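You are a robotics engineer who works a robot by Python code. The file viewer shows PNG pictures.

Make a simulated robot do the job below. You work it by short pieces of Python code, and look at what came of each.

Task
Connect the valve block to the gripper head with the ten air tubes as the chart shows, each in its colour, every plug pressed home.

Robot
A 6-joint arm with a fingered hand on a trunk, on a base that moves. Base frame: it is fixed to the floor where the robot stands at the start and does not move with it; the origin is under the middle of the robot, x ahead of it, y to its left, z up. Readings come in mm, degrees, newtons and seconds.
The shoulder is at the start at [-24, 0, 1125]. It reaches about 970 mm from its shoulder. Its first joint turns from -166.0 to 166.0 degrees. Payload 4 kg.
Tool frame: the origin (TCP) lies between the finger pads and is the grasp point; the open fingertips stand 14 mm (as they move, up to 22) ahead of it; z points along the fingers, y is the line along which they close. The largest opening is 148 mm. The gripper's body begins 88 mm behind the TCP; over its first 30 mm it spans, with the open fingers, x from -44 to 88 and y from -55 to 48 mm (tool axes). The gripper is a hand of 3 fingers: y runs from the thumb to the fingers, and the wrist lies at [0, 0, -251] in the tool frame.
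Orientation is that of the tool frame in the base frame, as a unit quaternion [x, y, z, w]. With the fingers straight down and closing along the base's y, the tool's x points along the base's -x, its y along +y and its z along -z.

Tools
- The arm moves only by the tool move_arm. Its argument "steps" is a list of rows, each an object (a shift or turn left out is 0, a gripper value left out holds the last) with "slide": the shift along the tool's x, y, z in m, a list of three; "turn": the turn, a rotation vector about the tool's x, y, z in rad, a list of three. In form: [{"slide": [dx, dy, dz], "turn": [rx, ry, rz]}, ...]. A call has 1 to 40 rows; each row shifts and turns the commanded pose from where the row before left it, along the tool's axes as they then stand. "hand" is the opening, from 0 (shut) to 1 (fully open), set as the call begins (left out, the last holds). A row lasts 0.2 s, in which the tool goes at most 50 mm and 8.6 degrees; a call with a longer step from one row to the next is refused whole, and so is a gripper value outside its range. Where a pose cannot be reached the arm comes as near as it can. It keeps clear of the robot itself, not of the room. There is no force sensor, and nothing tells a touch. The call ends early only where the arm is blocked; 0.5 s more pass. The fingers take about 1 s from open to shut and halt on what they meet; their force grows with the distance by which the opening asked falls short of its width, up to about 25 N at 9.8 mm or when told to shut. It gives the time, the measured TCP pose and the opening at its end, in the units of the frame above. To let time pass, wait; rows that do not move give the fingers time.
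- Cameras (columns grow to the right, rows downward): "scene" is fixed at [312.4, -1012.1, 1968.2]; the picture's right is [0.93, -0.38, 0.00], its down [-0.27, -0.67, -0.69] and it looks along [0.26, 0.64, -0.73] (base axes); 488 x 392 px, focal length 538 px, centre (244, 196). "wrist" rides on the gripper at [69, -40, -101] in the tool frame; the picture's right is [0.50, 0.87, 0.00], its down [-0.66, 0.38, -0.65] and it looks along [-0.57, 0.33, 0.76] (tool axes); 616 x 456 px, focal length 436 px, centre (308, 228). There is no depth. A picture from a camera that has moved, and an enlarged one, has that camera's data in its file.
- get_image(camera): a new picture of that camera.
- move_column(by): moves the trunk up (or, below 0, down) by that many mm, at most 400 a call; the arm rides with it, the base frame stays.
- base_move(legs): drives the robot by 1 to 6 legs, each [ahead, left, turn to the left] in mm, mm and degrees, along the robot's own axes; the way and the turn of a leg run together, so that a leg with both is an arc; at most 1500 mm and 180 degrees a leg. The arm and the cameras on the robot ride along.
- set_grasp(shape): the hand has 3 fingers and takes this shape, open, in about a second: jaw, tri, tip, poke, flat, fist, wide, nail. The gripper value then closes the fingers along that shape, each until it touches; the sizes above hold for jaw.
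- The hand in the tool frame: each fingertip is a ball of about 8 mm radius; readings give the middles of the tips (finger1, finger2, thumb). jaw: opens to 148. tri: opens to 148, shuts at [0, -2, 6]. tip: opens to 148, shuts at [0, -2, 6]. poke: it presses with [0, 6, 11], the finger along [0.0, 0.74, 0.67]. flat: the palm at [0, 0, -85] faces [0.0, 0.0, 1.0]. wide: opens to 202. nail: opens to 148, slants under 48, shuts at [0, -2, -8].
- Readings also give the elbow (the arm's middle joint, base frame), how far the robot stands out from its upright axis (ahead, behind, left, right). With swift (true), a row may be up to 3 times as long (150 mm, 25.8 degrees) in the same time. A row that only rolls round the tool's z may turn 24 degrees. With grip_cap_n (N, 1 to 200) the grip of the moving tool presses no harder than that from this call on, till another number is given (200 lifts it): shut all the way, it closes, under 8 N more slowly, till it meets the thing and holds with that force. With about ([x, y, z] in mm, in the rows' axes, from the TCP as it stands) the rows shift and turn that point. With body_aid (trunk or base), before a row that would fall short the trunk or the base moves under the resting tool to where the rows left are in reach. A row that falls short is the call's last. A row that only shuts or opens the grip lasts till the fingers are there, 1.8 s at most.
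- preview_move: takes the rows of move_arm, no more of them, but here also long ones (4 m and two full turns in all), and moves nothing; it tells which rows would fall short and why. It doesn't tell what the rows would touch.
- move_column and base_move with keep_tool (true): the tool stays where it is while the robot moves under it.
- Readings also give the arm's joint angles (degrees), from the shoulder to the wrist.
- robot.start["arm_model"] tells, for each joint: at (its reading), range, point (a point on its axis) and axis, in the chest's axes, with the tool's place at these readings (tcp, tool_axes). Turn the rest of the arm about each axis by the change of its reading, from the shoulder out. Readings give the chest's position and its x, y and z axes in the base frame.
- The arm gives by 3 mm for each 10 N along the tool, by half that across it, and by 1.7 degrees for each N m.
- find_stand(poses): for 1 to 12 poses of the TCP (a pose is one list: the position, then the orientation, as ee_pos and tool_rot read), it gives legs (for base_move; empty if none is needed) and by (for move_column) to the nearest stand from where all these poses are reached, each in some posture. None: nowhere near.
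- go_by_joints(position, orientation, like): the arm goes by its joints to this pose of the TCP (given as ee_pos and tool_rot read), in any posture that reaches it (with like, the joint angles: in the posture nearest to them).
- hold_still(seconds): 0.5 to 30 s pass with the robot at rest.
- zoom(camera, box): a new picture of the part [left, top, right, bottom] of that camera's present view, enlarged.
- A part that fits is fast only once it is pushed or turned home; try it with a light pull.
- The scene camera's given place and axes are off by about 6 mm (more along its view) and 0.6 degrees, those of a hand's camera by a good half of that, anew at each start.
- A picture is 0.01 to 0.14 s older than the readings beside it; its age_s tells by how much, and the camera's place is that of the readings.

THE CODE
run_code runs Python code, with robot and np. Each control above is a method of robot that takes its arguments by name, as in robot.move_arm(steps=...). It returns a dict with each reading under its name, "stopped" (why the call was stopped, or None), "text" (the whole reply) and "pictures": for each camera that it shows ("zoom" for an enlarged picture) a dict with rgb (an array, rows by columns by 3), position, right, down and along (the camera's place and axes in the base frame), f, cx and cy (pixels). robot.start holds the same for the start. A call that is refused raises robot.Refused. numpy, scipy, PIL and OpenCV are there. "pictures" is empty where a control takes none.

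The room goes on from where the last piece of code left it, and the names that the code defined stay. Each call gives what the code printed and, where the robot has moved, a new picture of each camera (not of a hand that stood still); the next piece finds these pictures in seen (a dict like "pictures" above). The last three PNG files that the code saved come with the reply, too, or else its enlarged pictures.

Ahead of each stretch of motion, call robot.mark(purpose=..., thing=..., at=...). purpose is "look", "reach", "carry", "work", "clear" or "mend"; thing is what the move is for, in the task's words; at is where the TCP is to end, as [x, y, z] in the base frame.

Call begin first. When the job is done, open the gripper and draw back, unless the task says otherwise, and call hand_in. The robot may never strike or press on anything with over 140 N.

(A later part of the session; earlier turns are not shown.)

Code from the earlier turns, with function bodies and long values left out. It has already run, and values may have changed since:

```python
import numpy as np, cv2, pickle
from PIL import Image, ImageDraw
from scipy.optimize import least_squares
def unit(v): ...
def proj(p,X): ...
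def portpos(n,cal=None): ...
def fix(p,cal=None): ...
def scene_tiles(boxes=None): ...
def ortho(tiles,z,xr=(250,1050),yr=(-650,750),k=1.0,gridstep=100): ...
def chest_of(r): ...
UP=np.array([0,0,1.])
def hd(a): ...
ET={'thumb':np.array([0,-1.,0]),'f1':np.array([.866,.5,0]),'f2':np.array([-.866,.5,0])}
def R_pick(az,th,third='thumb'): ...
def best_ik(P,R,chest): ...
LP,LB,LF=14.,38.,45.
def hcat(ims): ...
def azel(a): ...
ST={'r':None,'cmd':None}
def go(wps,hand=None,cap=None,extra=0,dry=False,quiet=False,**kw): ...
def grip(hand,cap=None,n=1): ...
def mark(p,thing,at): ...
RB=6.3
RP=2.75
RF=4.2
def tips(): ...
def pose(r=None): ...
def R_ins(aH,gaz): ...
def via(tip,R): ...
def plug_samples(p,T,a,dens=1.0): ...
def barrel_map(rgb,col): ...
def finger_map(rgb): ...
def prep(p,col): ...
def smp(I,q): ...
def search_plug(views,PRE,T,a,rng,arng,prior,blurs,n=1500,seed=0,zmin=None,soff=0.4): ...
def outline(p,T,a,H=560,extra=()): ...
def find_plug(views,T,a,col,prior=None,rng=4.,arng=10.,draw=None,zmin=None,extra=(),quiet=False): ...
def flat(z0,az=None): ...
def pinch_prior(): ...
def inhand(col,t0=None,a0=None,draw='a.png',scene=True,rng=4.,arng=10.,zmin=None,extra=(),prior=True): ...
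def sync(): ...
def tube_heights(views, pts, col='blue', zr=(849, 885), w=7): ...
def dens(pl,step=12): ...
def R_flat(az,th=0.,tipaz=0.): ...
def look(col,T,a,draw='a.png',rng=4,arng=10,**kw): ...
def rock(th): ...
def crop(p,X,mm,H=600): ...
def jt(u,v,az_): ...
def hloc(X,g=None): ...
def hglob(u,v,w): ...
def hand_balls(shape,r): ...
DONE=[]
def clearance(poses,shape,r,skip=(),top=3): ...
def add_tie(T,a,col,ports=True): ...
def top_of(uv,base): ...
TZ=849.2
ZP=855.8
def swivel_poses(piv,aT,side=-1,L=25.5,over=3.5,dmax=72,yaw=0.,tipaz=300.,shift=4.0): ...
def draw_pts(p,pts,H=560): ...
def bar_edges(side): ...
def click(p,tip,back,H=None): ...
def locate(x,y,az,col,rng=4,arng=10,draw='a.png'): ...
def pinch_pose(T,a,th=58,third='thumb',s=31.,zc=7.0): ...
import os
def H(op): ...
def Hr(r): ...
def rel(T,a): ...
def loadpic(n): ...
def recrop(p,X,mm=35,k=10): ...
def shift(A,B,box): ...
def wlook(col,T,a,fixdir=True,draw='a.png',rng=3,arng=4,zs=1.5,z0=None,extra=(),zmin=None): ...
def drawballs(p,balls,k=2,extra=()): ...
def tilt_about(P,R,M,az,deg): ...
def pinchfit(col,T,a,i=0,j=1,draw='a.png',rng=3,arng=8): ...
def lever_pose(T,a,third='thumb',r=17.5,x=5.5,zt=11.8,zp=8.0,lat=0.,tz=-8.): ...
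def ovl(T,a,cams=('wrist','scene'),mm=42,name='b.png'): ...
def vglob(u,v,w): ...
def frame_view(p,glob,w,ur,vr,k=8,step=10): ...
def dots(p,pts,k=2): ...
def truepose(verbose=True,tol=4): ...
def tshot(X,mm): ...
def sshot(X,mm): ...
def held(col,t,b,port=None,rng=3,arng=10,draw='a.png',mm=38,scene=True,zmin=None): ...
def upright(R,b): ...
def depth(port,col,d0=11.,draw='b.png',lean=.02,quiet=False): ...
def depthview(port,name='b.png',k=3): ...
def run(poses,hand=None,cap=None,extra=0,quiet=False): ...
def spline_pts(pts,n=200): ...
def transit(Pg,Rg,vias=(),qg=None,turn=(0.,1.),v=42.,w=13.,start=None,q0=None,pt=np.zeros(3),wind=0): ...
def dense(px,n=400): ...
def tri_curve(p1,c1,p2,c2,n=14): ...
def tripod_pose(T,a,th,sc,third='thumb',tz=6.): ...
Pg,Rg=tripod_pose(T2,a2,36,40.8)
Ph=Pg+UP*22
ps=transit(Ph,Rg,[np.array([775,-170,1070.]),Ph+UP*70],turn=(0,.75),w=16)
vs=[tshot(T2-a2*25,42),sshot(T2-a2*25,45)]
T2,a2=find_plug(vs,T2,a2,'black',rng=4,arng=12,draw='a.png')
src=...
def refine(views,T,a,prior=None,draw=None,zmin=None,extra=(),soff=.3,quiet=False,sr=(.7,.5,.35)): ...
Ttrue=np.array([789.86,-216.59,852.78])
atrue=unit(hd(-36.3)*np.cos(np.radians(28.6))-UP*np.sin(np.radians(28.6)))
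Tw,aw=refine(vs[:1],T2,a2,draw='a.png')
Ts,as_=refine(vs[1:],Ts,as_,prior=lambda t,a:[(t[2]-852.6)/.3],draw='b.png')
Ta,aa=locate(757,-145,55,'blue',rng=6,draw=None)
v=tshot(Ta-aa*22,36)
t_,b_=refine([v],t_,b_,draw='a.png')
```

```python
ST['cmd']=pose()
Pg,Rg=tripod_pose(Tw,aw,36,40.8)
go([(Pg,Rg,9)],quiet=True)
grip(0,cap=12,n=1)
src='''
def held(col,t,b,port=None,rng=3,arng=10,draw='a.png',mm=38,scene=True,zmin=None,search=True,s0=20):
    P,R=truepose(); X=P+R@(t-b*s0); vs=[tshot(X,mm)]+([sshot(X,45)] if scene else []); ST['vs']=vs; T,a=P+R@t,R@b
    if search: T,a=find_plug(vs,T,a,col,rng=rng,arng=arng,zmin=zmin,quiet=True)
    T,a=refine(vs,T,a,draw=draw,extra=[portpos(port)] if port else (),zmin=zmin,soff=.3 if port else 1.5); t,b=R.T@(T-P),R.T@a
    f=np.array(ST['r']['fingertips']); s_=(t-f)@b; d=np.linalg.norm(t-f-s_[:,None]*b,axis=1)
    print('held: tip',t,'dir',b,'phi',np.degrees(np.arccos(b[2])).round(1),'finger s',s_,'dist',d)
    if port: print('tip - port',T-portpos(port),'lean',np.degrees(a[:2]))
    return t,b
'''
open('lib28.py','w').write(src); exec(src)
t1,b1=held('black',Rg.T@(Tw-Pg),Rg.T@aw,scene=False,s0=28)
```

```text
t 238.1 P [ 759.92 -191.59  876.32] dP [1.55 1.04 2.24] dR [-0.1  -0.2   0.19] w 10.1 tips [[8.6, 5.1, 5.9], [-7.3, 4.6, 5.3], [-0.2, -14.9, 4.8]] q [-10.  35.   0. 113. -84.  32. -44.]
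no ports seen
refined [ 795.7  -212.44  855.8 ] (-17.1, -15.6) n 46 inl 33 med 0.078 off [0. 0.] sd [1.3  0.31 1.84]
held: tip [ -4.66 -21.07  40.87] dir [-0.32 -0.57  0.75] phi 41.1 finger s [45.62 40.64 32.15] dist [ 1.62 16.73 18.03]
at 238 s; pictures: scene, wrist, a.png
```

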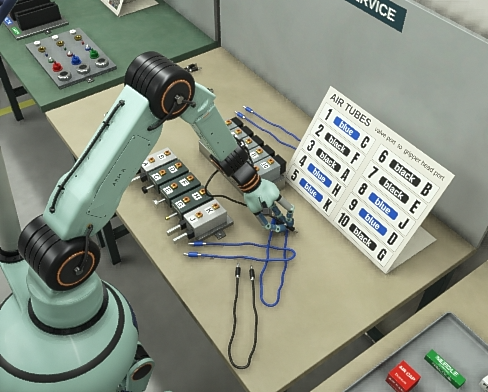

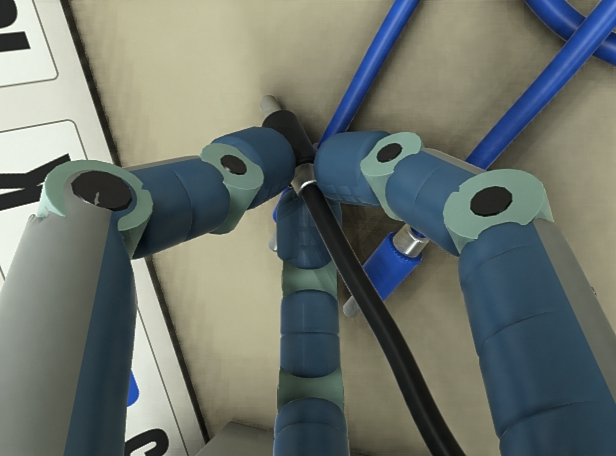

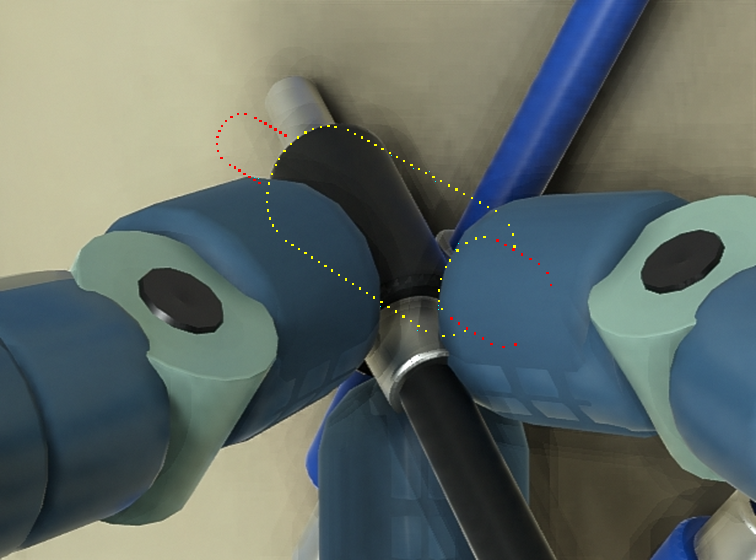

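```python
src='''
def held(col,t,b,port=None,rng=3,arng=10,draw='a.png',mm=38,scene=True,zmin=None,search=True,s0=20,sig=.8):
    P,R=truepose(); X=P+R@(t-b*s0); vs=[tshot(X,mm)]+([sshot(X,45)] if scene else []); ST['vs']=vs; T,a=P+R@t,R@b
    C=tips().mean(0); a0=a.copy(); T0=T.copy()
    def pr(t_,a_,sg=sig):
        d=(t_.T-C).T; d=d-a_*(d*a_).sum(0); return list(d/sg)+list((a_.T-a0).T/np.radians(arng/2))+[((t_.T-T0)@a0)/(rng/1.5)]
    if search: T,a=find_plug(vs,T,a,col,rng=rng,arng=arng,zmin=zmin,quiet=True,prior=pr)
    T,a=refine(vs,T,a,draw=draw,extra=[portpos(port)] if port else (),zmin=zmin,soff=.3 if port else 1.5,prior=lambda t_,a_:pr(t_,a_,3.)[:3]); t,b=R.T@(T-P),R.T@a
    f=np.array(ST['r']['fingertips']); s_=(t-f)@b; d=np.linalg.norm(t-f-s_[:,None]*b,axis=1)
    print('held: tip',t,'dir',b,'phi',np.degrees(np.arccos(b[2])).round(1),'finger s',s_,'dist',d)
    if port: print('tip - port',T-portpos(port),'lean',np.degrees(a[:2]))
    return t,b
'''
open('lib28.py','w').write(src); exec(src)
t1,b1=held('black',Rg.T@(Tw-Pg),Rg.T@aw,scene=True,s0=28)
for g in (100,70,40,15):
    R2=R_ins(b1,g); P2=portpos('E')+UP*8-R2@t1; q,e=best_ik(P2,R2,chest_of(ST['r'])); print(g,q.round(),round(e,2),clearance([(P2-UP*22,R2)],'jaw',12))
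```

```text
no ports seen
refined [ 790.37 -216.59  852.24] (-36.0, -32.0) n 223 inl 147 med 0.08 off [1.15 0.7 ] sd [0.33 0.08 0.51]
held: tip [  1.85 -17.52  42.68] dir [-0.01 -0.37  0.93] phi 21.8 finger s [42.62 42.83 36.12] dist [ 9.68 11.66 11.89]
100 [-20.  12.   0. 128.  37.  30. -97.] 0.0 [('mod', (19.8, 'th0', 0)), ('knobs', (45.2, 'th0', 0)), ('plate', (65.8, 'th0', 0))]
70 [-25.   8.   0. 135.  35.  15. -63.] 0.02 [('mod', (19.8, 'th0', 0)), ('knobs', (42.1, 'th0', 0)), ('plate', (65.8, 'th0', 0))]
40 [-33.   7.   0. 137. -38.  10.  44.] 0.0 [('mod', (19.8, 'th0', 0)), ('knobs', (39.9, 'th0', 0)), ('plate', (65.8, 'th0', 0))]
15 [-40.   9.   0. 134. -55.  22.  89.] 0.0 [('mod', (19.8, 'th0', 0)), ('knobs', (39.1, 'th0', 0)), ('plate', (65.8, 'th0', 0))]
at 238 s; pictures: a.png
```

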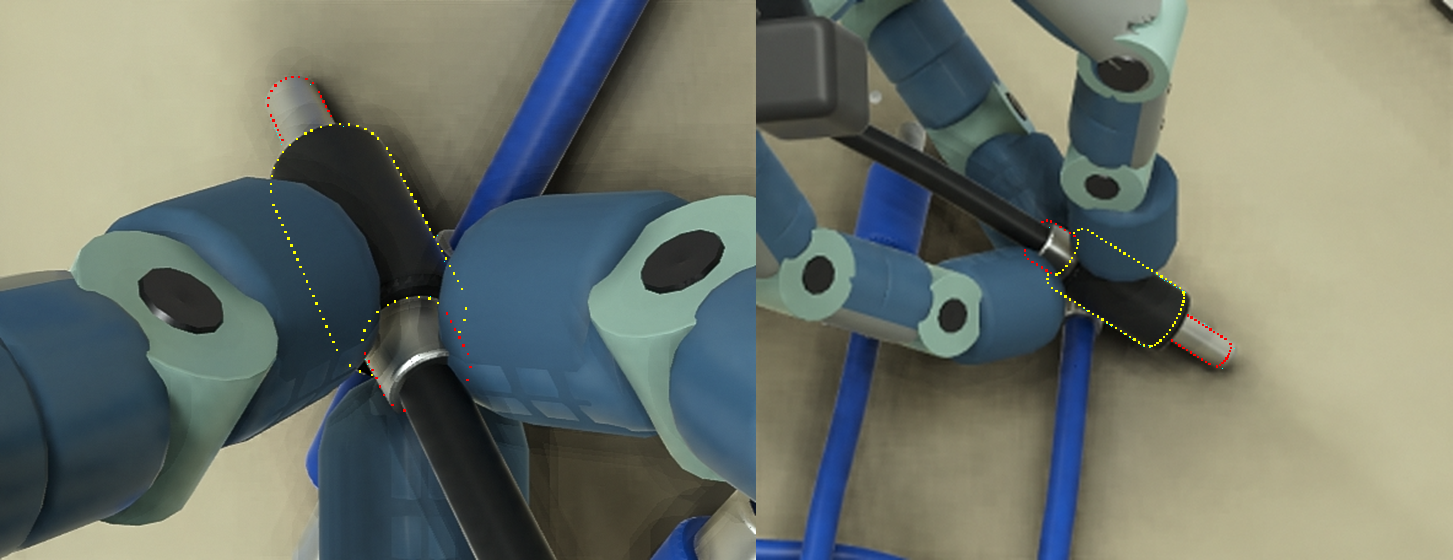

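```python
ST['cmd']=pose(); P,R=pose(); tip0=P+R@t1
R2=R_ins(b1,15); P2=portpos('E')+UP*12-R2@t1
ps=transit(P2,R2,[tip0+[-15,0,60],np.array([660,-190,TZ+110]),np.array([540,-70,TZ+125]),portpos('E')+UP*45],turn=(.03,.9),pt=t1,w=9,v=36); print(clearance(ps,'jaw',12))
mark('carry','black air tube, second plug',P2)
run(ps)
t1,b1=held('black',t1,b1,'E',arng=20)
```

```text
transit rows 24 roll 135.0 end [-40.   9.   0. 134. -54.  22.  88.] min [-40.  -1.   0. 113. -84.  22. -44.] max [-10.  35.   0. 137. -43.  32.  88.] step 9.0
[('valve', (37.6, 'palm', 0)), ('vbase', (44.2, 'f22', 0)), ('mod', (45.8, 'th0', 23))]
t 243.7 P [523.65   8.77 971.34] dP [ 0.91 -2.69 -1.21] dR [0.33 0.32 0.05] w 8.8 tips [[8.5, 3.7, 6.2], [-8.2, 3.2, 4.8], [-0.1, -11.5, 4.6]] q [-40.   9.   0. 134. -53.  22.  87.]
ports ['E', 'F', 'J', 'K'] shift [-0.36  0.32  0.07] rot [ 0.   -0.   -0.01] res 0.05
refined [532.05  13.03 925.15] (13.5, -75.9) n 150 inl 115 med 0.059 off [-0.05 -0.15] sd [0.19 0.09 0.23]
held: tip [ 0.98 -8.25 46.51] dir [-0.02 -0.13  0.99] phi 7.5 finger s [41.64 42.68 41.11] dist [ 9.5  11.54  8.85]
tip - port [10.25 -0.58 10.72] lean [13.59  3.26]
at 244 s; pictures: scene, wrist, a.png
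```

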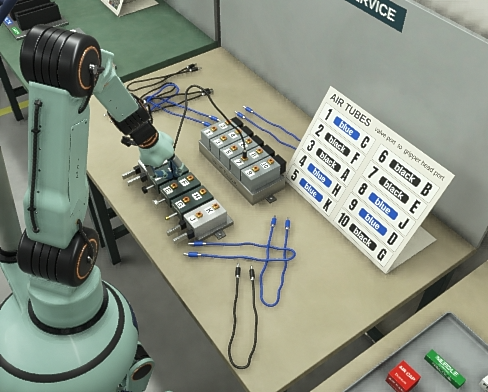

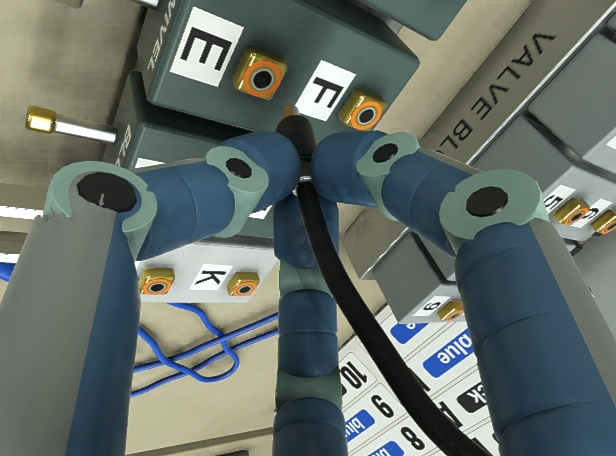

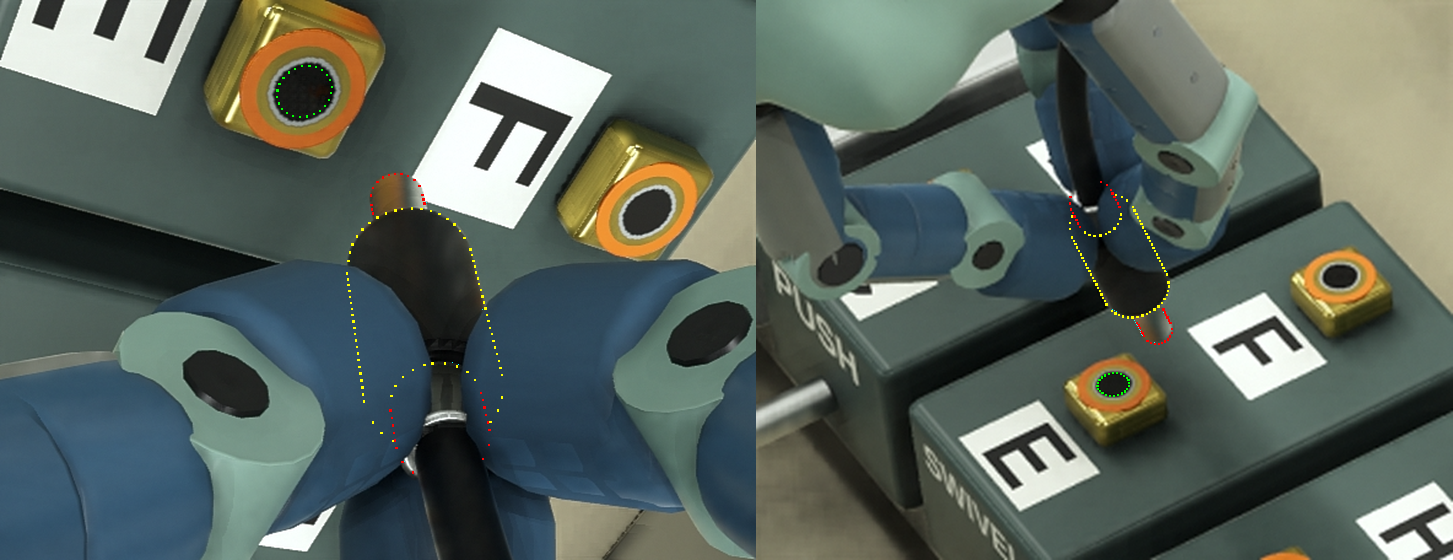

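```python
src='''
def align(port,t,b,h=4.,**kw):
    P,R=pose(); ST['cmd']=(P,R); R2=upright(R,b); tip=P+R@t; goal=portpos(port)+UP*h
    ps=transit(goal-R2@t,R2,pt=t,w=6,v=8) if np.linalg.norm(goal-tip)>3 or (R@b)[2]>-.996 else [(goal-R2@t,R2)]
    run(ps,extra=1,**kw)
'''
open('lib29.py','w').write(src); exec(src)
b_=unit(b1+[0,0,.4]); t_=t1-b1*42+b_*42
align('E',t_,b_,hand=0,cap=200)
t1,b1=held('black',t_,b_,'E')
```

```text
transit rows 5 roll 0.0 end [-33.  13.   0. 123. -12.  33.  43.] min [-40.   9.   0. 123. -53.  22.  43.] max [-33.  13.   0. 134. -12.  33.  87.] step 14.0
t 245.1 P [525.41  11.73 967.31] dP [ 0.94 -0.71  1.79] dR [-0.42 -0.25 -0.14] w 8.8 tips [[7.2, 3.8, 5.2], [-8.2, 3.2, 4.8], [0.5, -11.2, 3.5]] q [-34.  14.   0. 123. -13.  34.  44.]
ports ['J'] shift [-0.41  0.32 -0.61] rot [ 0.03  0.02 -0.01] res 0.03
refined [521.69  12.22 920.02] (-135.6, -88.4) n 144 inl 111 med 0.067 off [ 0.04 -0.05] sd [0.13 0.11 0.29]
held: tip [ 0.71 -7.62 46.18] dir [-0.02 -0.12  0.99] phi 6.9 finger s [42.16 42.19 41.94] dist [ 8.62 11.32  8.69]
tip - port [-0.11 -1.39  5.59] lean [-1.14 -1.12]
at 245 s; pictures: scene, wrist, a.png
```

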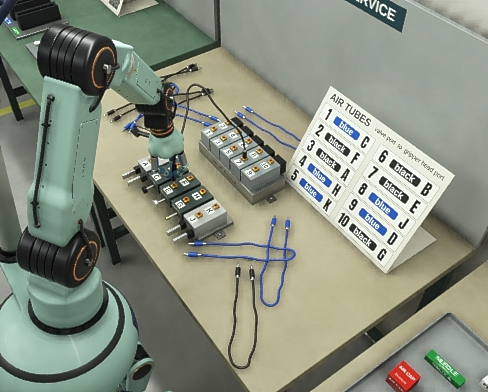

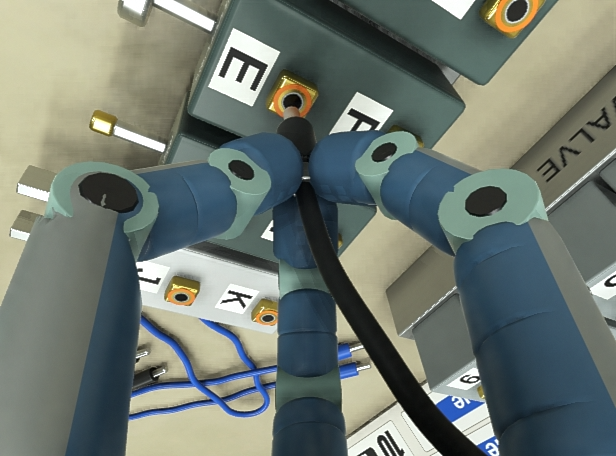

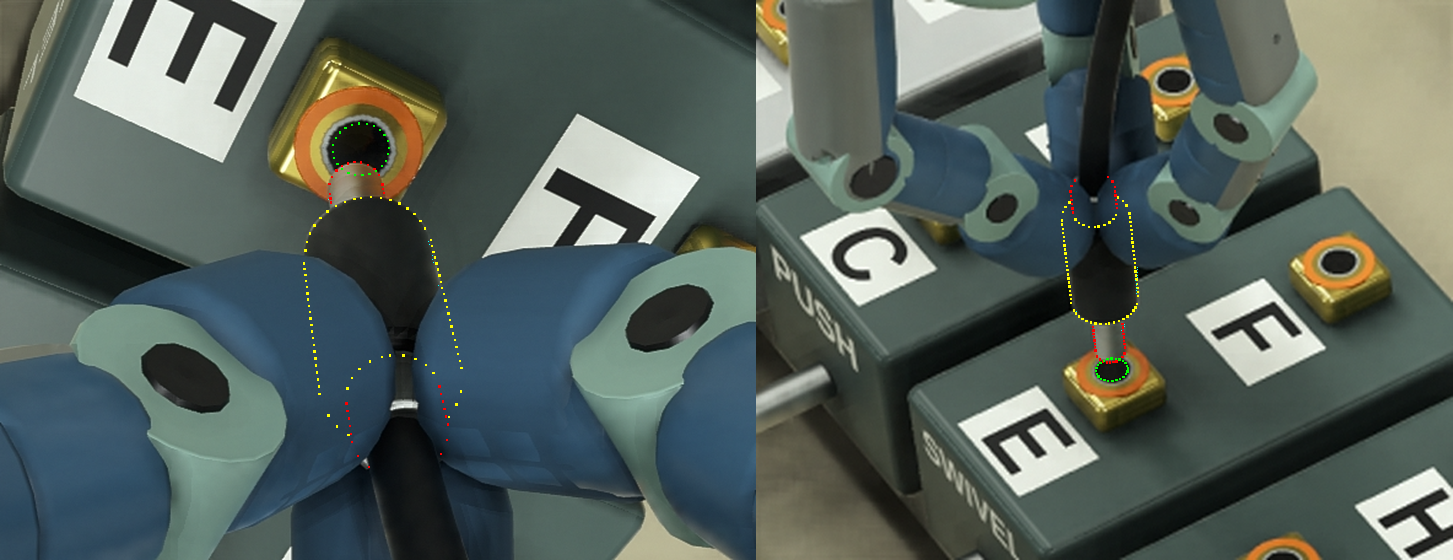

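```python
src='''
def feed(port,t,b,to=8.):
    P,R=pose(); ST['cmd']=(P,R); R2=upright(R,b); q=portpos(port); h=(P+R@t-q)[2]; zs=list(np.linspace(max(h-1.5,1.5),-to,int(np.ceil((h+to)/3.5))+1))
    run([(q+UP*z_-R2@t,R2) for z_ in zs],extra=1)
'''
open('lib30.py','w').write(src); exec(src)
mark('work','black air tube plug in port E',portpos('E')+UP*32)
feed('E',t1,b1)
t1,b1=held('black',t1,b1,'E',zmin=portpos('E')[2]+1,search=False)
```

```text
t 246.5 P [524.25  14.06 952.82] dP [ 0.07  1.52 -0.34] dR [ 0.05  0.1  -0.08] w 8.7 tips [[7.2, 3.8, 5.2], [-6.6, 2.7, 4.8], [0.5, -11.2, 3.5]] q [-34.  15.   0. 124. -14.  29.  46.]
ports ['D', 'J'] shift [-0.81 -0.69  0.69] rot [-0.06  0.01 -0.02] res 0.05
refined [523.86  14.06 907.  ] (1.8, -82.5) n 88 inl 60 med 0.076 off [ 0.25 -0.23] sd [0.15 0.12 0.29]
held: tip [-0.32 -4.88 46.26] dir [-0.04  0.01  1.  ] phi 2.7 finger s [41.25 41.04 42.82] dist [10.78 11.46  5.91]
tip - port [ 2.06  0.45 -7.42] lean [7.51 0.24]
at 246 s; pictures: scene, wrist, a.png
```

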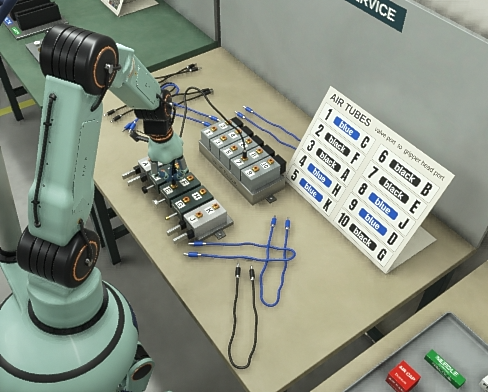

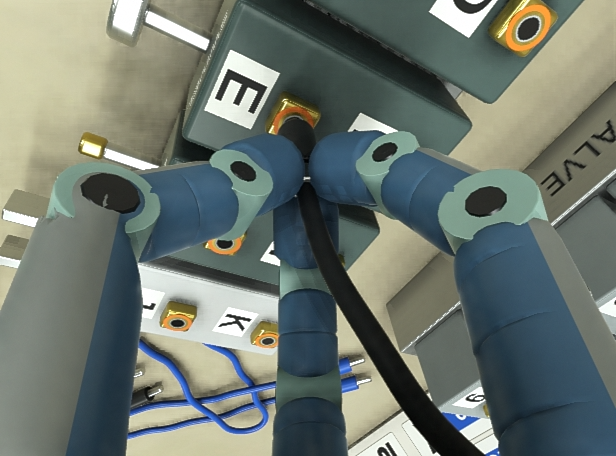

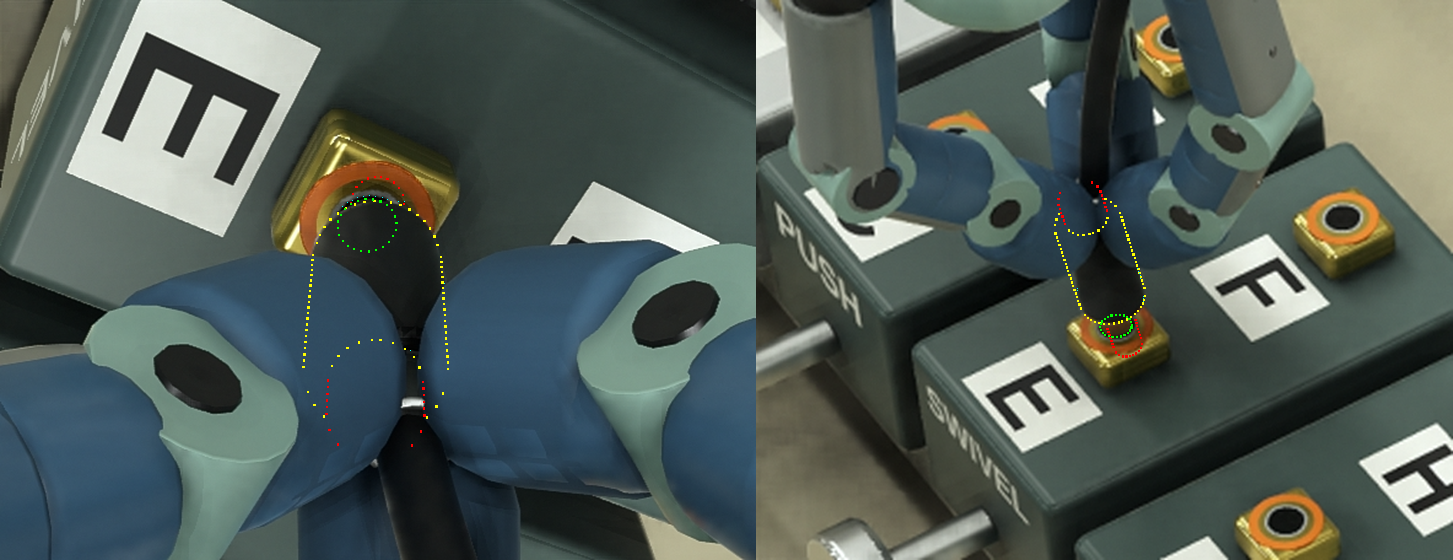

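```python
Pc,Rc=ST['cmd']; P0=pose()[0]
run([(Pc-UP*x,Rc) for x in (4,8,12,15.5,18)],extra=1)
truepose(); print(pose()[0]-P0); depthview('E')
```

```text
t 248.1 P [523.39  11.84 944.86] dP [-0.79 -0.7   9.7 ] dR [ 0.32 -0.15 -0.06] w 10.1 tips [[8.0, 4.7, 5.2], [-7.6, 3.0, 4.0], [-0.9, -9.6, 3.5]] q [-34.  16.   0. 125. -15.  28.  46.]
ports ['D', 'G', 'J'] shift [-0.05  0.69  0.22] rot [ 0.02 -0.    0.01] res 0.01
[-0.1  -0.85 -8.44]
at 248 s; pictures: scene, wrist, b.png
```

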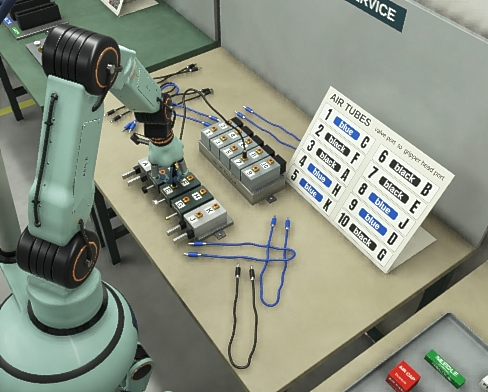

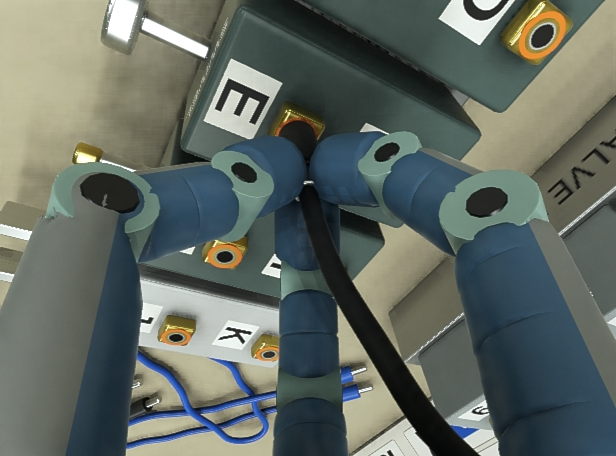

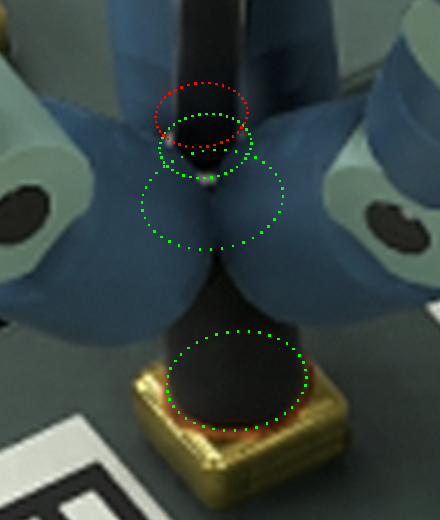

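```python
Pc,Rc=ST['cmd']; P1=pose()[0]
run([(Pc+UP*x,Rc) for x in (6,11,14.5)],extra=1)
truepose(); print(pose()[0]-P1); depthview('E')
DONE.append('E')
z=robot.zoom(camera='scene',box=[120,70,330,240])['pictures']['zoom']; Image.fromarray(z['rgb']).resize((1220,980),Image.LANCZOS).save('a.png')
tiles=scene_tiles(); ortho(tiles,ZP,(430,900),(-450,-50),2.2,50).save('c.png')
```

```text
t 249.4 P [523.89  11.19 947.74] dP [-0.29 -1.35 -1.92] dR [ 0.11  0.03 -0.06] w 7.6 tips [[9.2, 4.2, 6.2], [-7.8, 3.1, 5.1], [0.0, -11.8, 4.6]] q [-34.  15.   0. 125. -15.  28.  46.]
ports ['D', 'G', 'J'] shift [-0.31  1.21 -0.  ] rot [0.02 0.01 0.01] res 0.05
[ 0.25 -0.12  2.67]
at 249 s; pictures: scene, wrist, b.png, a.png, c.png
```

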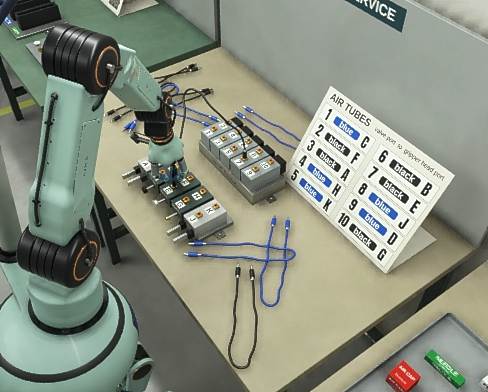

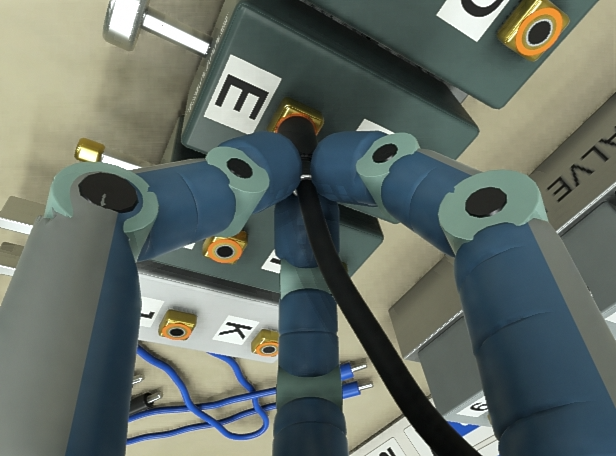

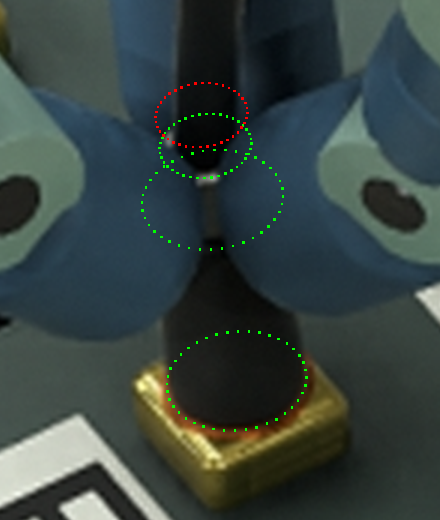

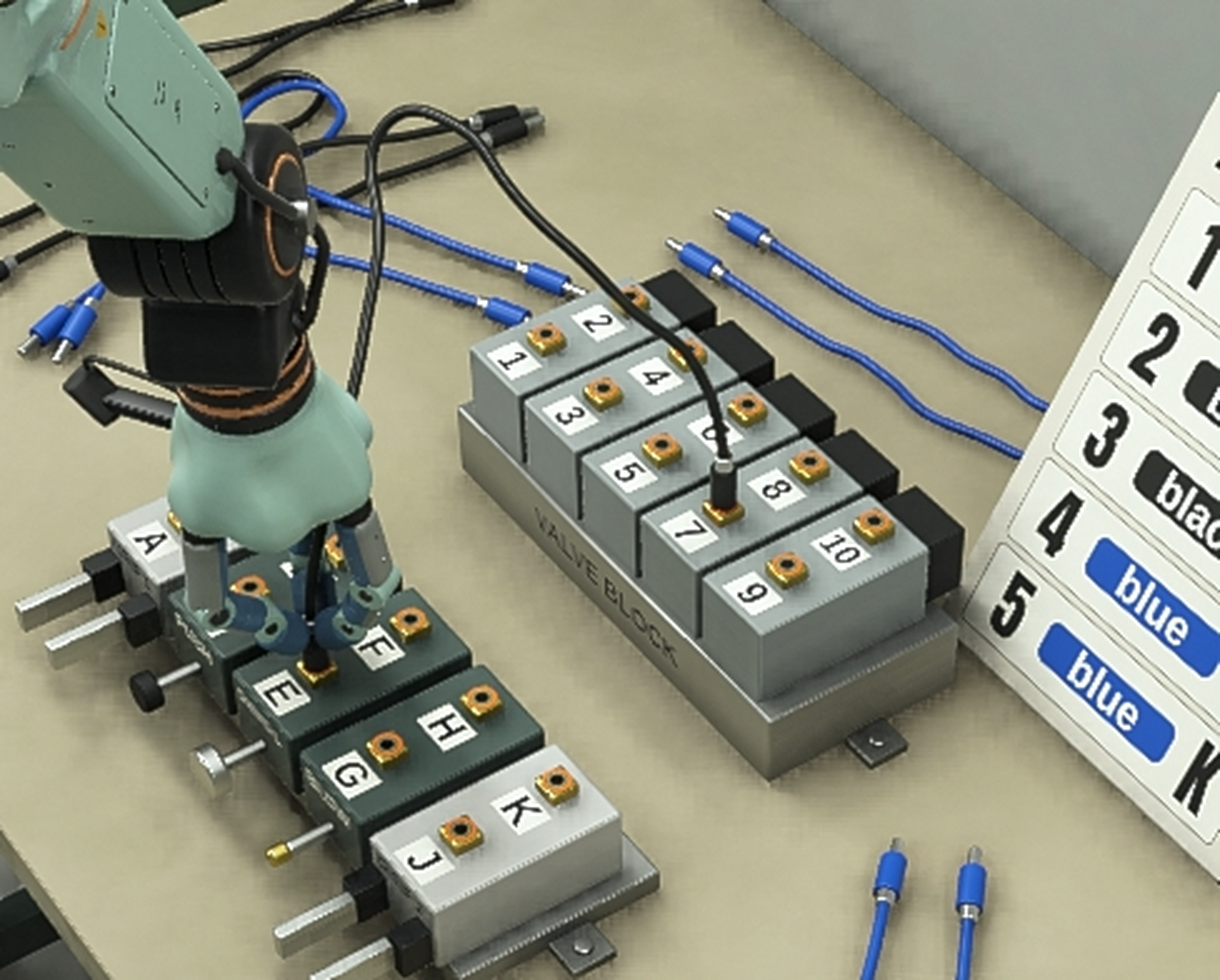

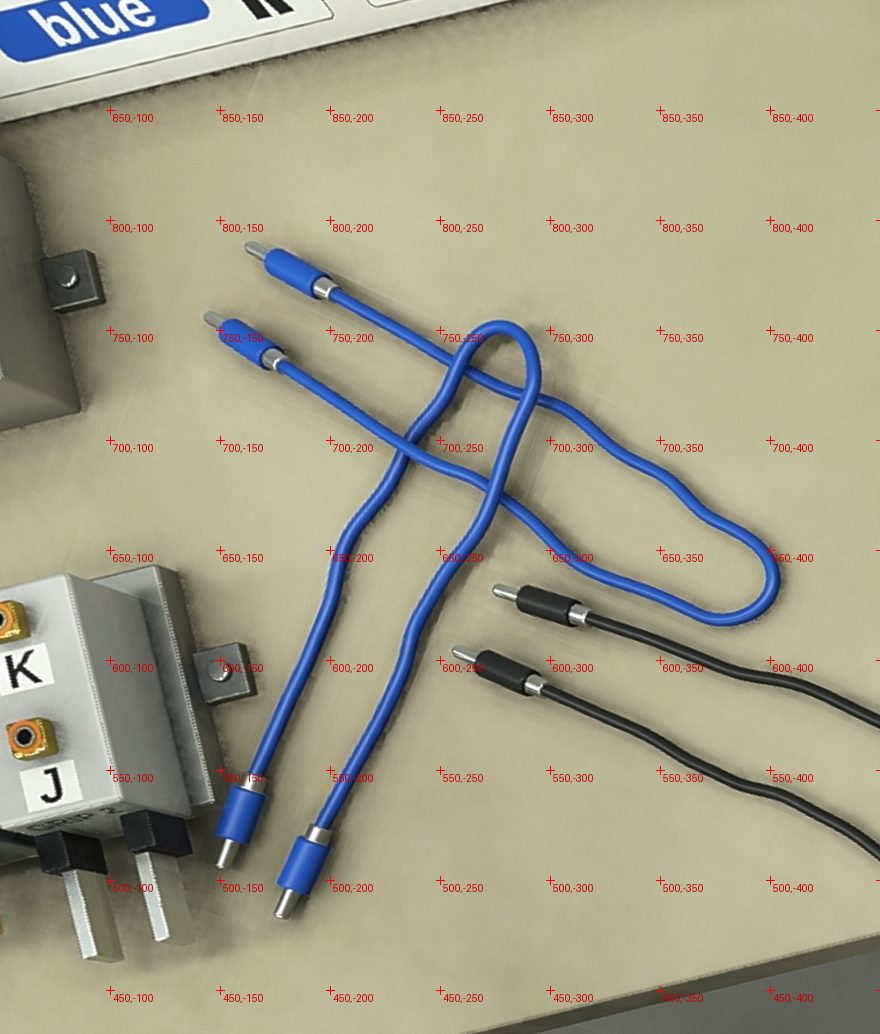

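```python
src='''
def locate(x,y,az,col,rng=4,arng=10,draw='a.png'):
    T=np.array([x,y,ZP]); a=hd(az); v=sshot(T-a*22,35)
    T,a=find_plug([v],T,a,col,prior=flat(ZP),rng=rng,arng=arng,quiet=True)
    T,a=refine([v],T,a,prior=lambda t,aa:[(t[2]-22*aa[2]-ZP)/.03,aa[2]/.003],draw=draw)
    return T,unit(a*[1,1,0])
def pinch_pose(T,a,th=52.,third='thumb',s=33.,zc=7.6,r=15.,z0=None):
    az=azel(a)[0]; R=R_pick(az,th,third); M=T-a*s; M[2]=(TZ if z0 is None else z0)+zc
    return M-R@pairmid(third,r),R
def pairmid(third,r=14.5): return -unit(ET[third])*r/2+[0,0,5.3]
def R_vert(g,third,phi=8.):
    b=unit(np.array([0,0,1.])+unit(ET[third])*np.tan(np.radians(phi))); return R_ins(b,g),b
def options(T,a,th,port,gs):
    ch=chest_of(ST['r']); print('now',np.round(ST['r']['joint angles']))
    for t3 in ('thumb','f1','f2'):
        P,R=pinch_pose(T,a,th,t3); q,e=best_ik(P,R,ch); print(t3,q.round(),round(e,1),clearance([(P,R)],'jaw',19,top=2))
        for g in gs:
            R,b=R_vert(g,t3); P=portpos(port)+UP*20; q,e=best_ik(P,R,ch); print('    g',g,q.round(),round(e,1),clearance([(P,R)],'jaw',13,top=2))
'''
open('lib31.py','w').write(src); exec(src)
Tb,ab=locate(789,-162,59,'blue',draw='a.png'); Ta,aa=locate(757,-144,55,'blue',draw='b.png')
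options(Tb,ab,52,'9',(260,290))
```

```text
refined [ 788.2  -162.84  855.73] (61.1, -0.2) n 173 inl 115 med 0.098 off [0. 0.] sd [0.03 0.04 0.03]
refined [ 757.61 -142.94  855.79] (56.8, -0.0) n 140 inl 102 med 0.093 off [0. 0.] sd [0.04 0.05 0.03]
now [-34.  15.   0. 125. -15.  28.  46.]
thumb [ 23.  44.   0. 110.  94.  51.  25.] 0.0 [('vtab', (75.0, 'th0', 0)), ('vbase', (93.4, 'th0', 0))]
    g 260 [-15.  36.   0.  80.  -9.  62. 133.] 0.0 [('plug7', (7.2, 'th1', 0)), ('valve', (9.6, 'th0', 0))]
    g 290 [-16.  34.   0.  84. -12.  57. 106.] 0.0 [('plug7', (-0.2, 'th1', 0)), ('valve', (9.6, 'th0', 0))]
f1 [ 23.  44.   0. 110.  94.  51. -95.] 0.0 [('vtab', (75.0, 'f10', 0)), ('vbase', (93.4, 'f10', 0))]
    g 260 [-15.  36.   0.  80.  -9.  62.  13.] 0.0 [('plug7', (7.2, 'f11', 0)), ('valve', (9.6, 'f10', 0))]
    g 290 [-16.  34.   0.  84. -12.  57. -14.] 0.0 [('plug7', (-0.2, 'f11', 0)), ('valve', (9.6, 'f10', 0))]
f2 [ 23.  44.   0. 110.  94.  51. 145.] 0.0 [('vtab', (75.0, 'f20', 0)), ('vbase', (93.4, 'f20', 0))]
    g 260 [ -15.   36.    0.   80.   -9.   62. -107.] 0.0 [('plug7', (7.2, 'f21', 0)), ('valve', (9.6, 'f20', 0))]
    g 290 [ -16.   34.    0.   84.  -12.   57. -134.] 0.0 [('plug7', (-0.2, 'f21', 0)), ('valve', (9.6, 'f20', 0))]
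at 249 s; pictures: a.png, b.png
```

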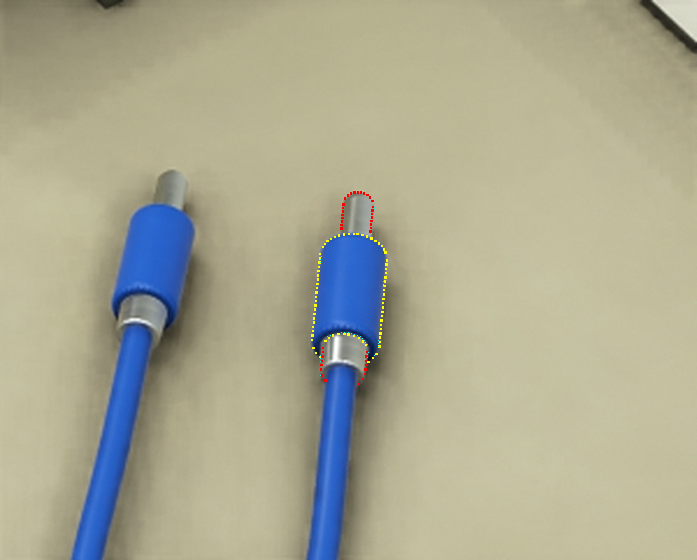

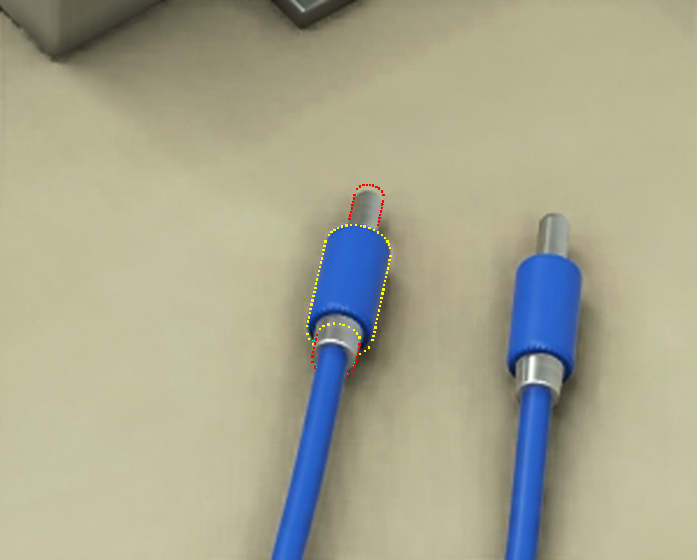

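```python
Pc,Rc=ST['cmd']
mark('clear','black air tube plug in port E',Pc+UP*40+hd(195)*30)
run([(Pc-UP*2,Rc)],hand=Hr(21),extra=1,quiet=True)
Pg,Rg=pinch_pose(Tb,ab,52,'thumb'); Ph=Pg+UP*17
ps=transit(Ph,Rg,[Pc+UP*25+hd(195)*12,Pc+UP*45+hd(200)*55,np.array([510,-150,TZ+130]),Ph+[-60,-30,90],Ph+UP*35],turn=(.22,.9),w=14); print(clearance(ps,'jaw',21,skip=['E']))
mark('reach','blue air tube plug',Pg)
run(ps,hand=Hr(19),quiet=False)
src='''
def wplug(col,T,a,draw='a.png',rng=3,arng=5,mm=36,flatp=True,verbose=True):
    """plug as the wrist camera sees it (in the frame of the pose reading)"""
    truepose(verbose=False); v=tshot(T-a*22,mm); T0=T.copy(); a0=a.copy()
    pr=lambda t,aa:list((t.T-T0).T/max(rng/2,1.))+list((aa.T-a0).T/np.radians(arng/2))
    T,a=find_plug([v],T,a,col,prior=pr,rng=rng,arng=arng,quiet=True)
    T,a=refine([v],T,a,draw=draw,prior=(lambda t,aa:[aa[2]/.02]) if flatp else None,quiet=not verbose)
    if verbose: print('offset',T-a*25-(T0-a0*25)); rel(T,a)
    return T,a
'''
open('lib32.py','w').write(src); exec(src)
Tw,aw=wplug('blue',Tb,ab)
```

```text
transit rows 20 roll 134.0 end [ 23.  42.   0. 111.  93.  51.  27.] min [-37.  -4.   0. 111. -15.  18. -10.] max [ 25.  42.   0. 145.  93.  51.  48.] step 24.0
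[('mod', (26.9, 'th0', 0)), ('knobs', (42.7, 'th0', 0)), ('carrier', (70.3, 'th0', 8))]
t 254.8 P [ 770.41 -190.17  882.48] dP [-2.05  1.17 -0.5 ] dR [-0.1   0.21 -0.17] w 22.0 tips [[15.9, 11.0, 6.0], [-16.9, 8.8, 6.3], [-0.2, -19.3, 5.4]] q [ 23.  42.   0. 111.  93.  50.  27.]
refined [ 788.75 -165.98  858.89] (60.5, -0.7) n 137 inl 99 med 0.076 off [0. 0.] sd [0.07 0.23 0.3 ]
offset [ 0.33 -3.02  3.45]
f1: s 32.2 lat -11.8 up 10.8 z 20.9 | f2: s 30.8 lat 21.0 up 12.4 z 22.5 | th: s 14.3 lat 4.4 up 35.3 z 45.1 r [19.3 19.1 19.3] tz [6.  6.3 5.4]
at 255 s; pictures: scene, wrist, a.png
```

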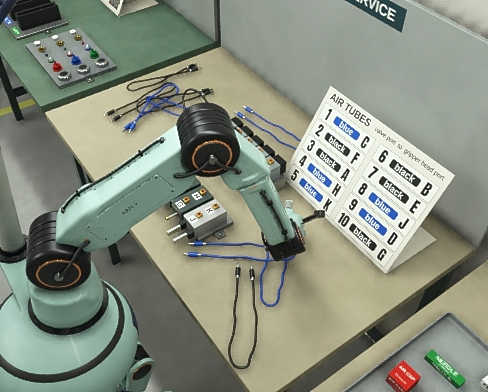

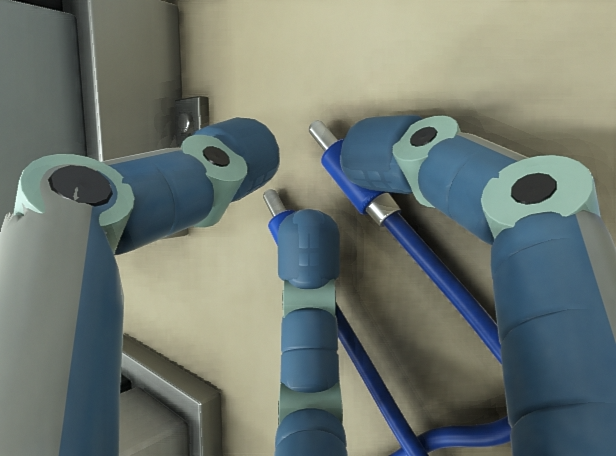

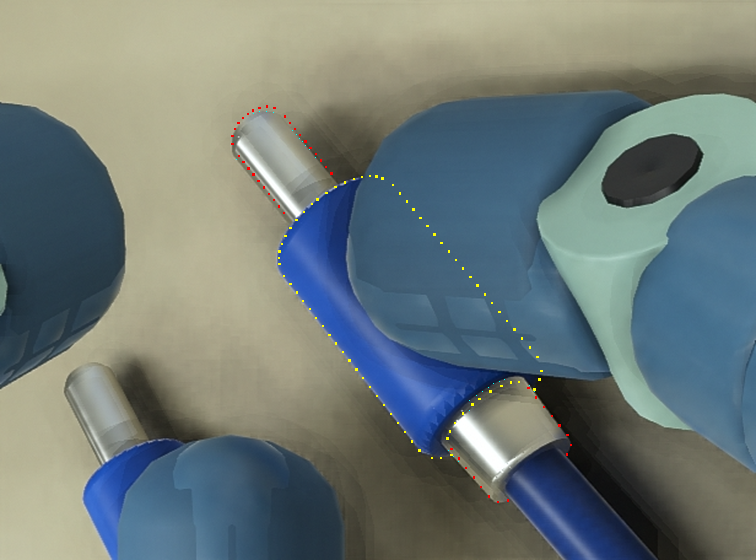

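```python
src='''
_refine=refine
def edge_score(views,T,a,zmin=None):
    tot=0
    for p in views:
        sc=p['f']/np.linalg.norm(T-a*20-p['position']); im=cv2.GaussianBlur(np.sqrt(p['rgb'].astype(np.float32)+8)*14,(0,0),max(.7,.06*sc)); fm=finger_map(p['rgb'])
        for s_,r,m,nn,pid in plug_samples(p,T,a,dens=1.6):
            X=T-a*s_+m*r
            if zmin is not None and (T-a*s_)[2]<zmin: continue
            uv=proj(p,X); tg=a if pid<3 else np.cross(a,m); t2=unit(proj(p,X+tg*.1)-proj(p,X)); n2=np.array([-t2[1],t2[0]]); n2*=np.sign(n2@(proj(p,X+nn*.1)-proj(p,X))) or 1
            if smp(fm,(uv-n2*sc*np.array([[.5],[1.]])-.5)[None]).max()>.3: continue
            d=max(.13*sc,.9); q=smp(im,(uv+n2*np.array([[-d],[d]])-.5)[None])[0]; g=np.linalg.norm(q[0]-q[1]); tot+=g/(g+12)-.25
    return tot
def wplug(col,T,a,draw='a.png',rng=3,arng=5,mm=36,flatp=True,verbose=True,sz=1.5,v=None):
    """plug as the wrist camera sees it (in the frame of the pose reading)"""
    if v is None: truepose(verbose=False); v=tshot(T-a*22,mm)
    T0=T.copy(); a0=a.copy(); out=[]; z0=(T-a*25)[2]
    for dz in (-3,-1.5,0,1.5,3):
        pr=lambda t,aa:list((t.T-T0).T[:2]/max(rng,1.))+list((aa.T-a0).T/np.radians(arng/2))+[(t[2]-25*aa[2]-z0-dz)/.2]
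        t,aa,_,_=search_plug([v],[prep(v,col)],T0+UP*dz,a0,rng,arng,pr,(1.3,.9,.6,.4,.25),n=900)
        t,aa=refine([v],t,aa,prior=lambda t,aa:([aa[2]/.02] if flatp else [])+[(t[2]-25*aa[2]-z0)/sz],quiet=True)
        out.append((edge_score([v],t,aa)-.5*(((t-aa*25)[2]-z0)/sz)**2,t,aa))
    out.sort(key=lambda o:-o[0]); _,T,a=out[0]
    if draw: outline(v,T,a).save(draw)
    if verbose: print([(round(float(o[0]),1),round(float((o[1]-o[2]*25)[2]-z0),1)) for o in out]); print('plug',T,azel(a),'offset',T-a*25-(T0-a0*25)); rel(T,a)
    return T,a
'''
open('lib33.py','w').write(src); exec(src)
Tw,aw=wplug('blue',Tb,ab)
```

```text
[(60.9, 0.1), (58.6, 1.2), (58.6, 1.5), (58.5, 1.4), (58.1, 1.5)]
plug [ 788.38 -163.34  856.02] (59.6, 0.4) offset [-0.37 -0.19  0.13]
f1: s 33.9 lat -14.0 up 14.3 z 20.9 | f2: s 33.0 lat 18.8 up 15.9 z 22.5 | th: s 15.8 lat 2.5 up 38.4 z 45.1 r [19.3 19.1 19.3] tz [6.  6.3 5.4]
at 255 s; pictures: a.png
```

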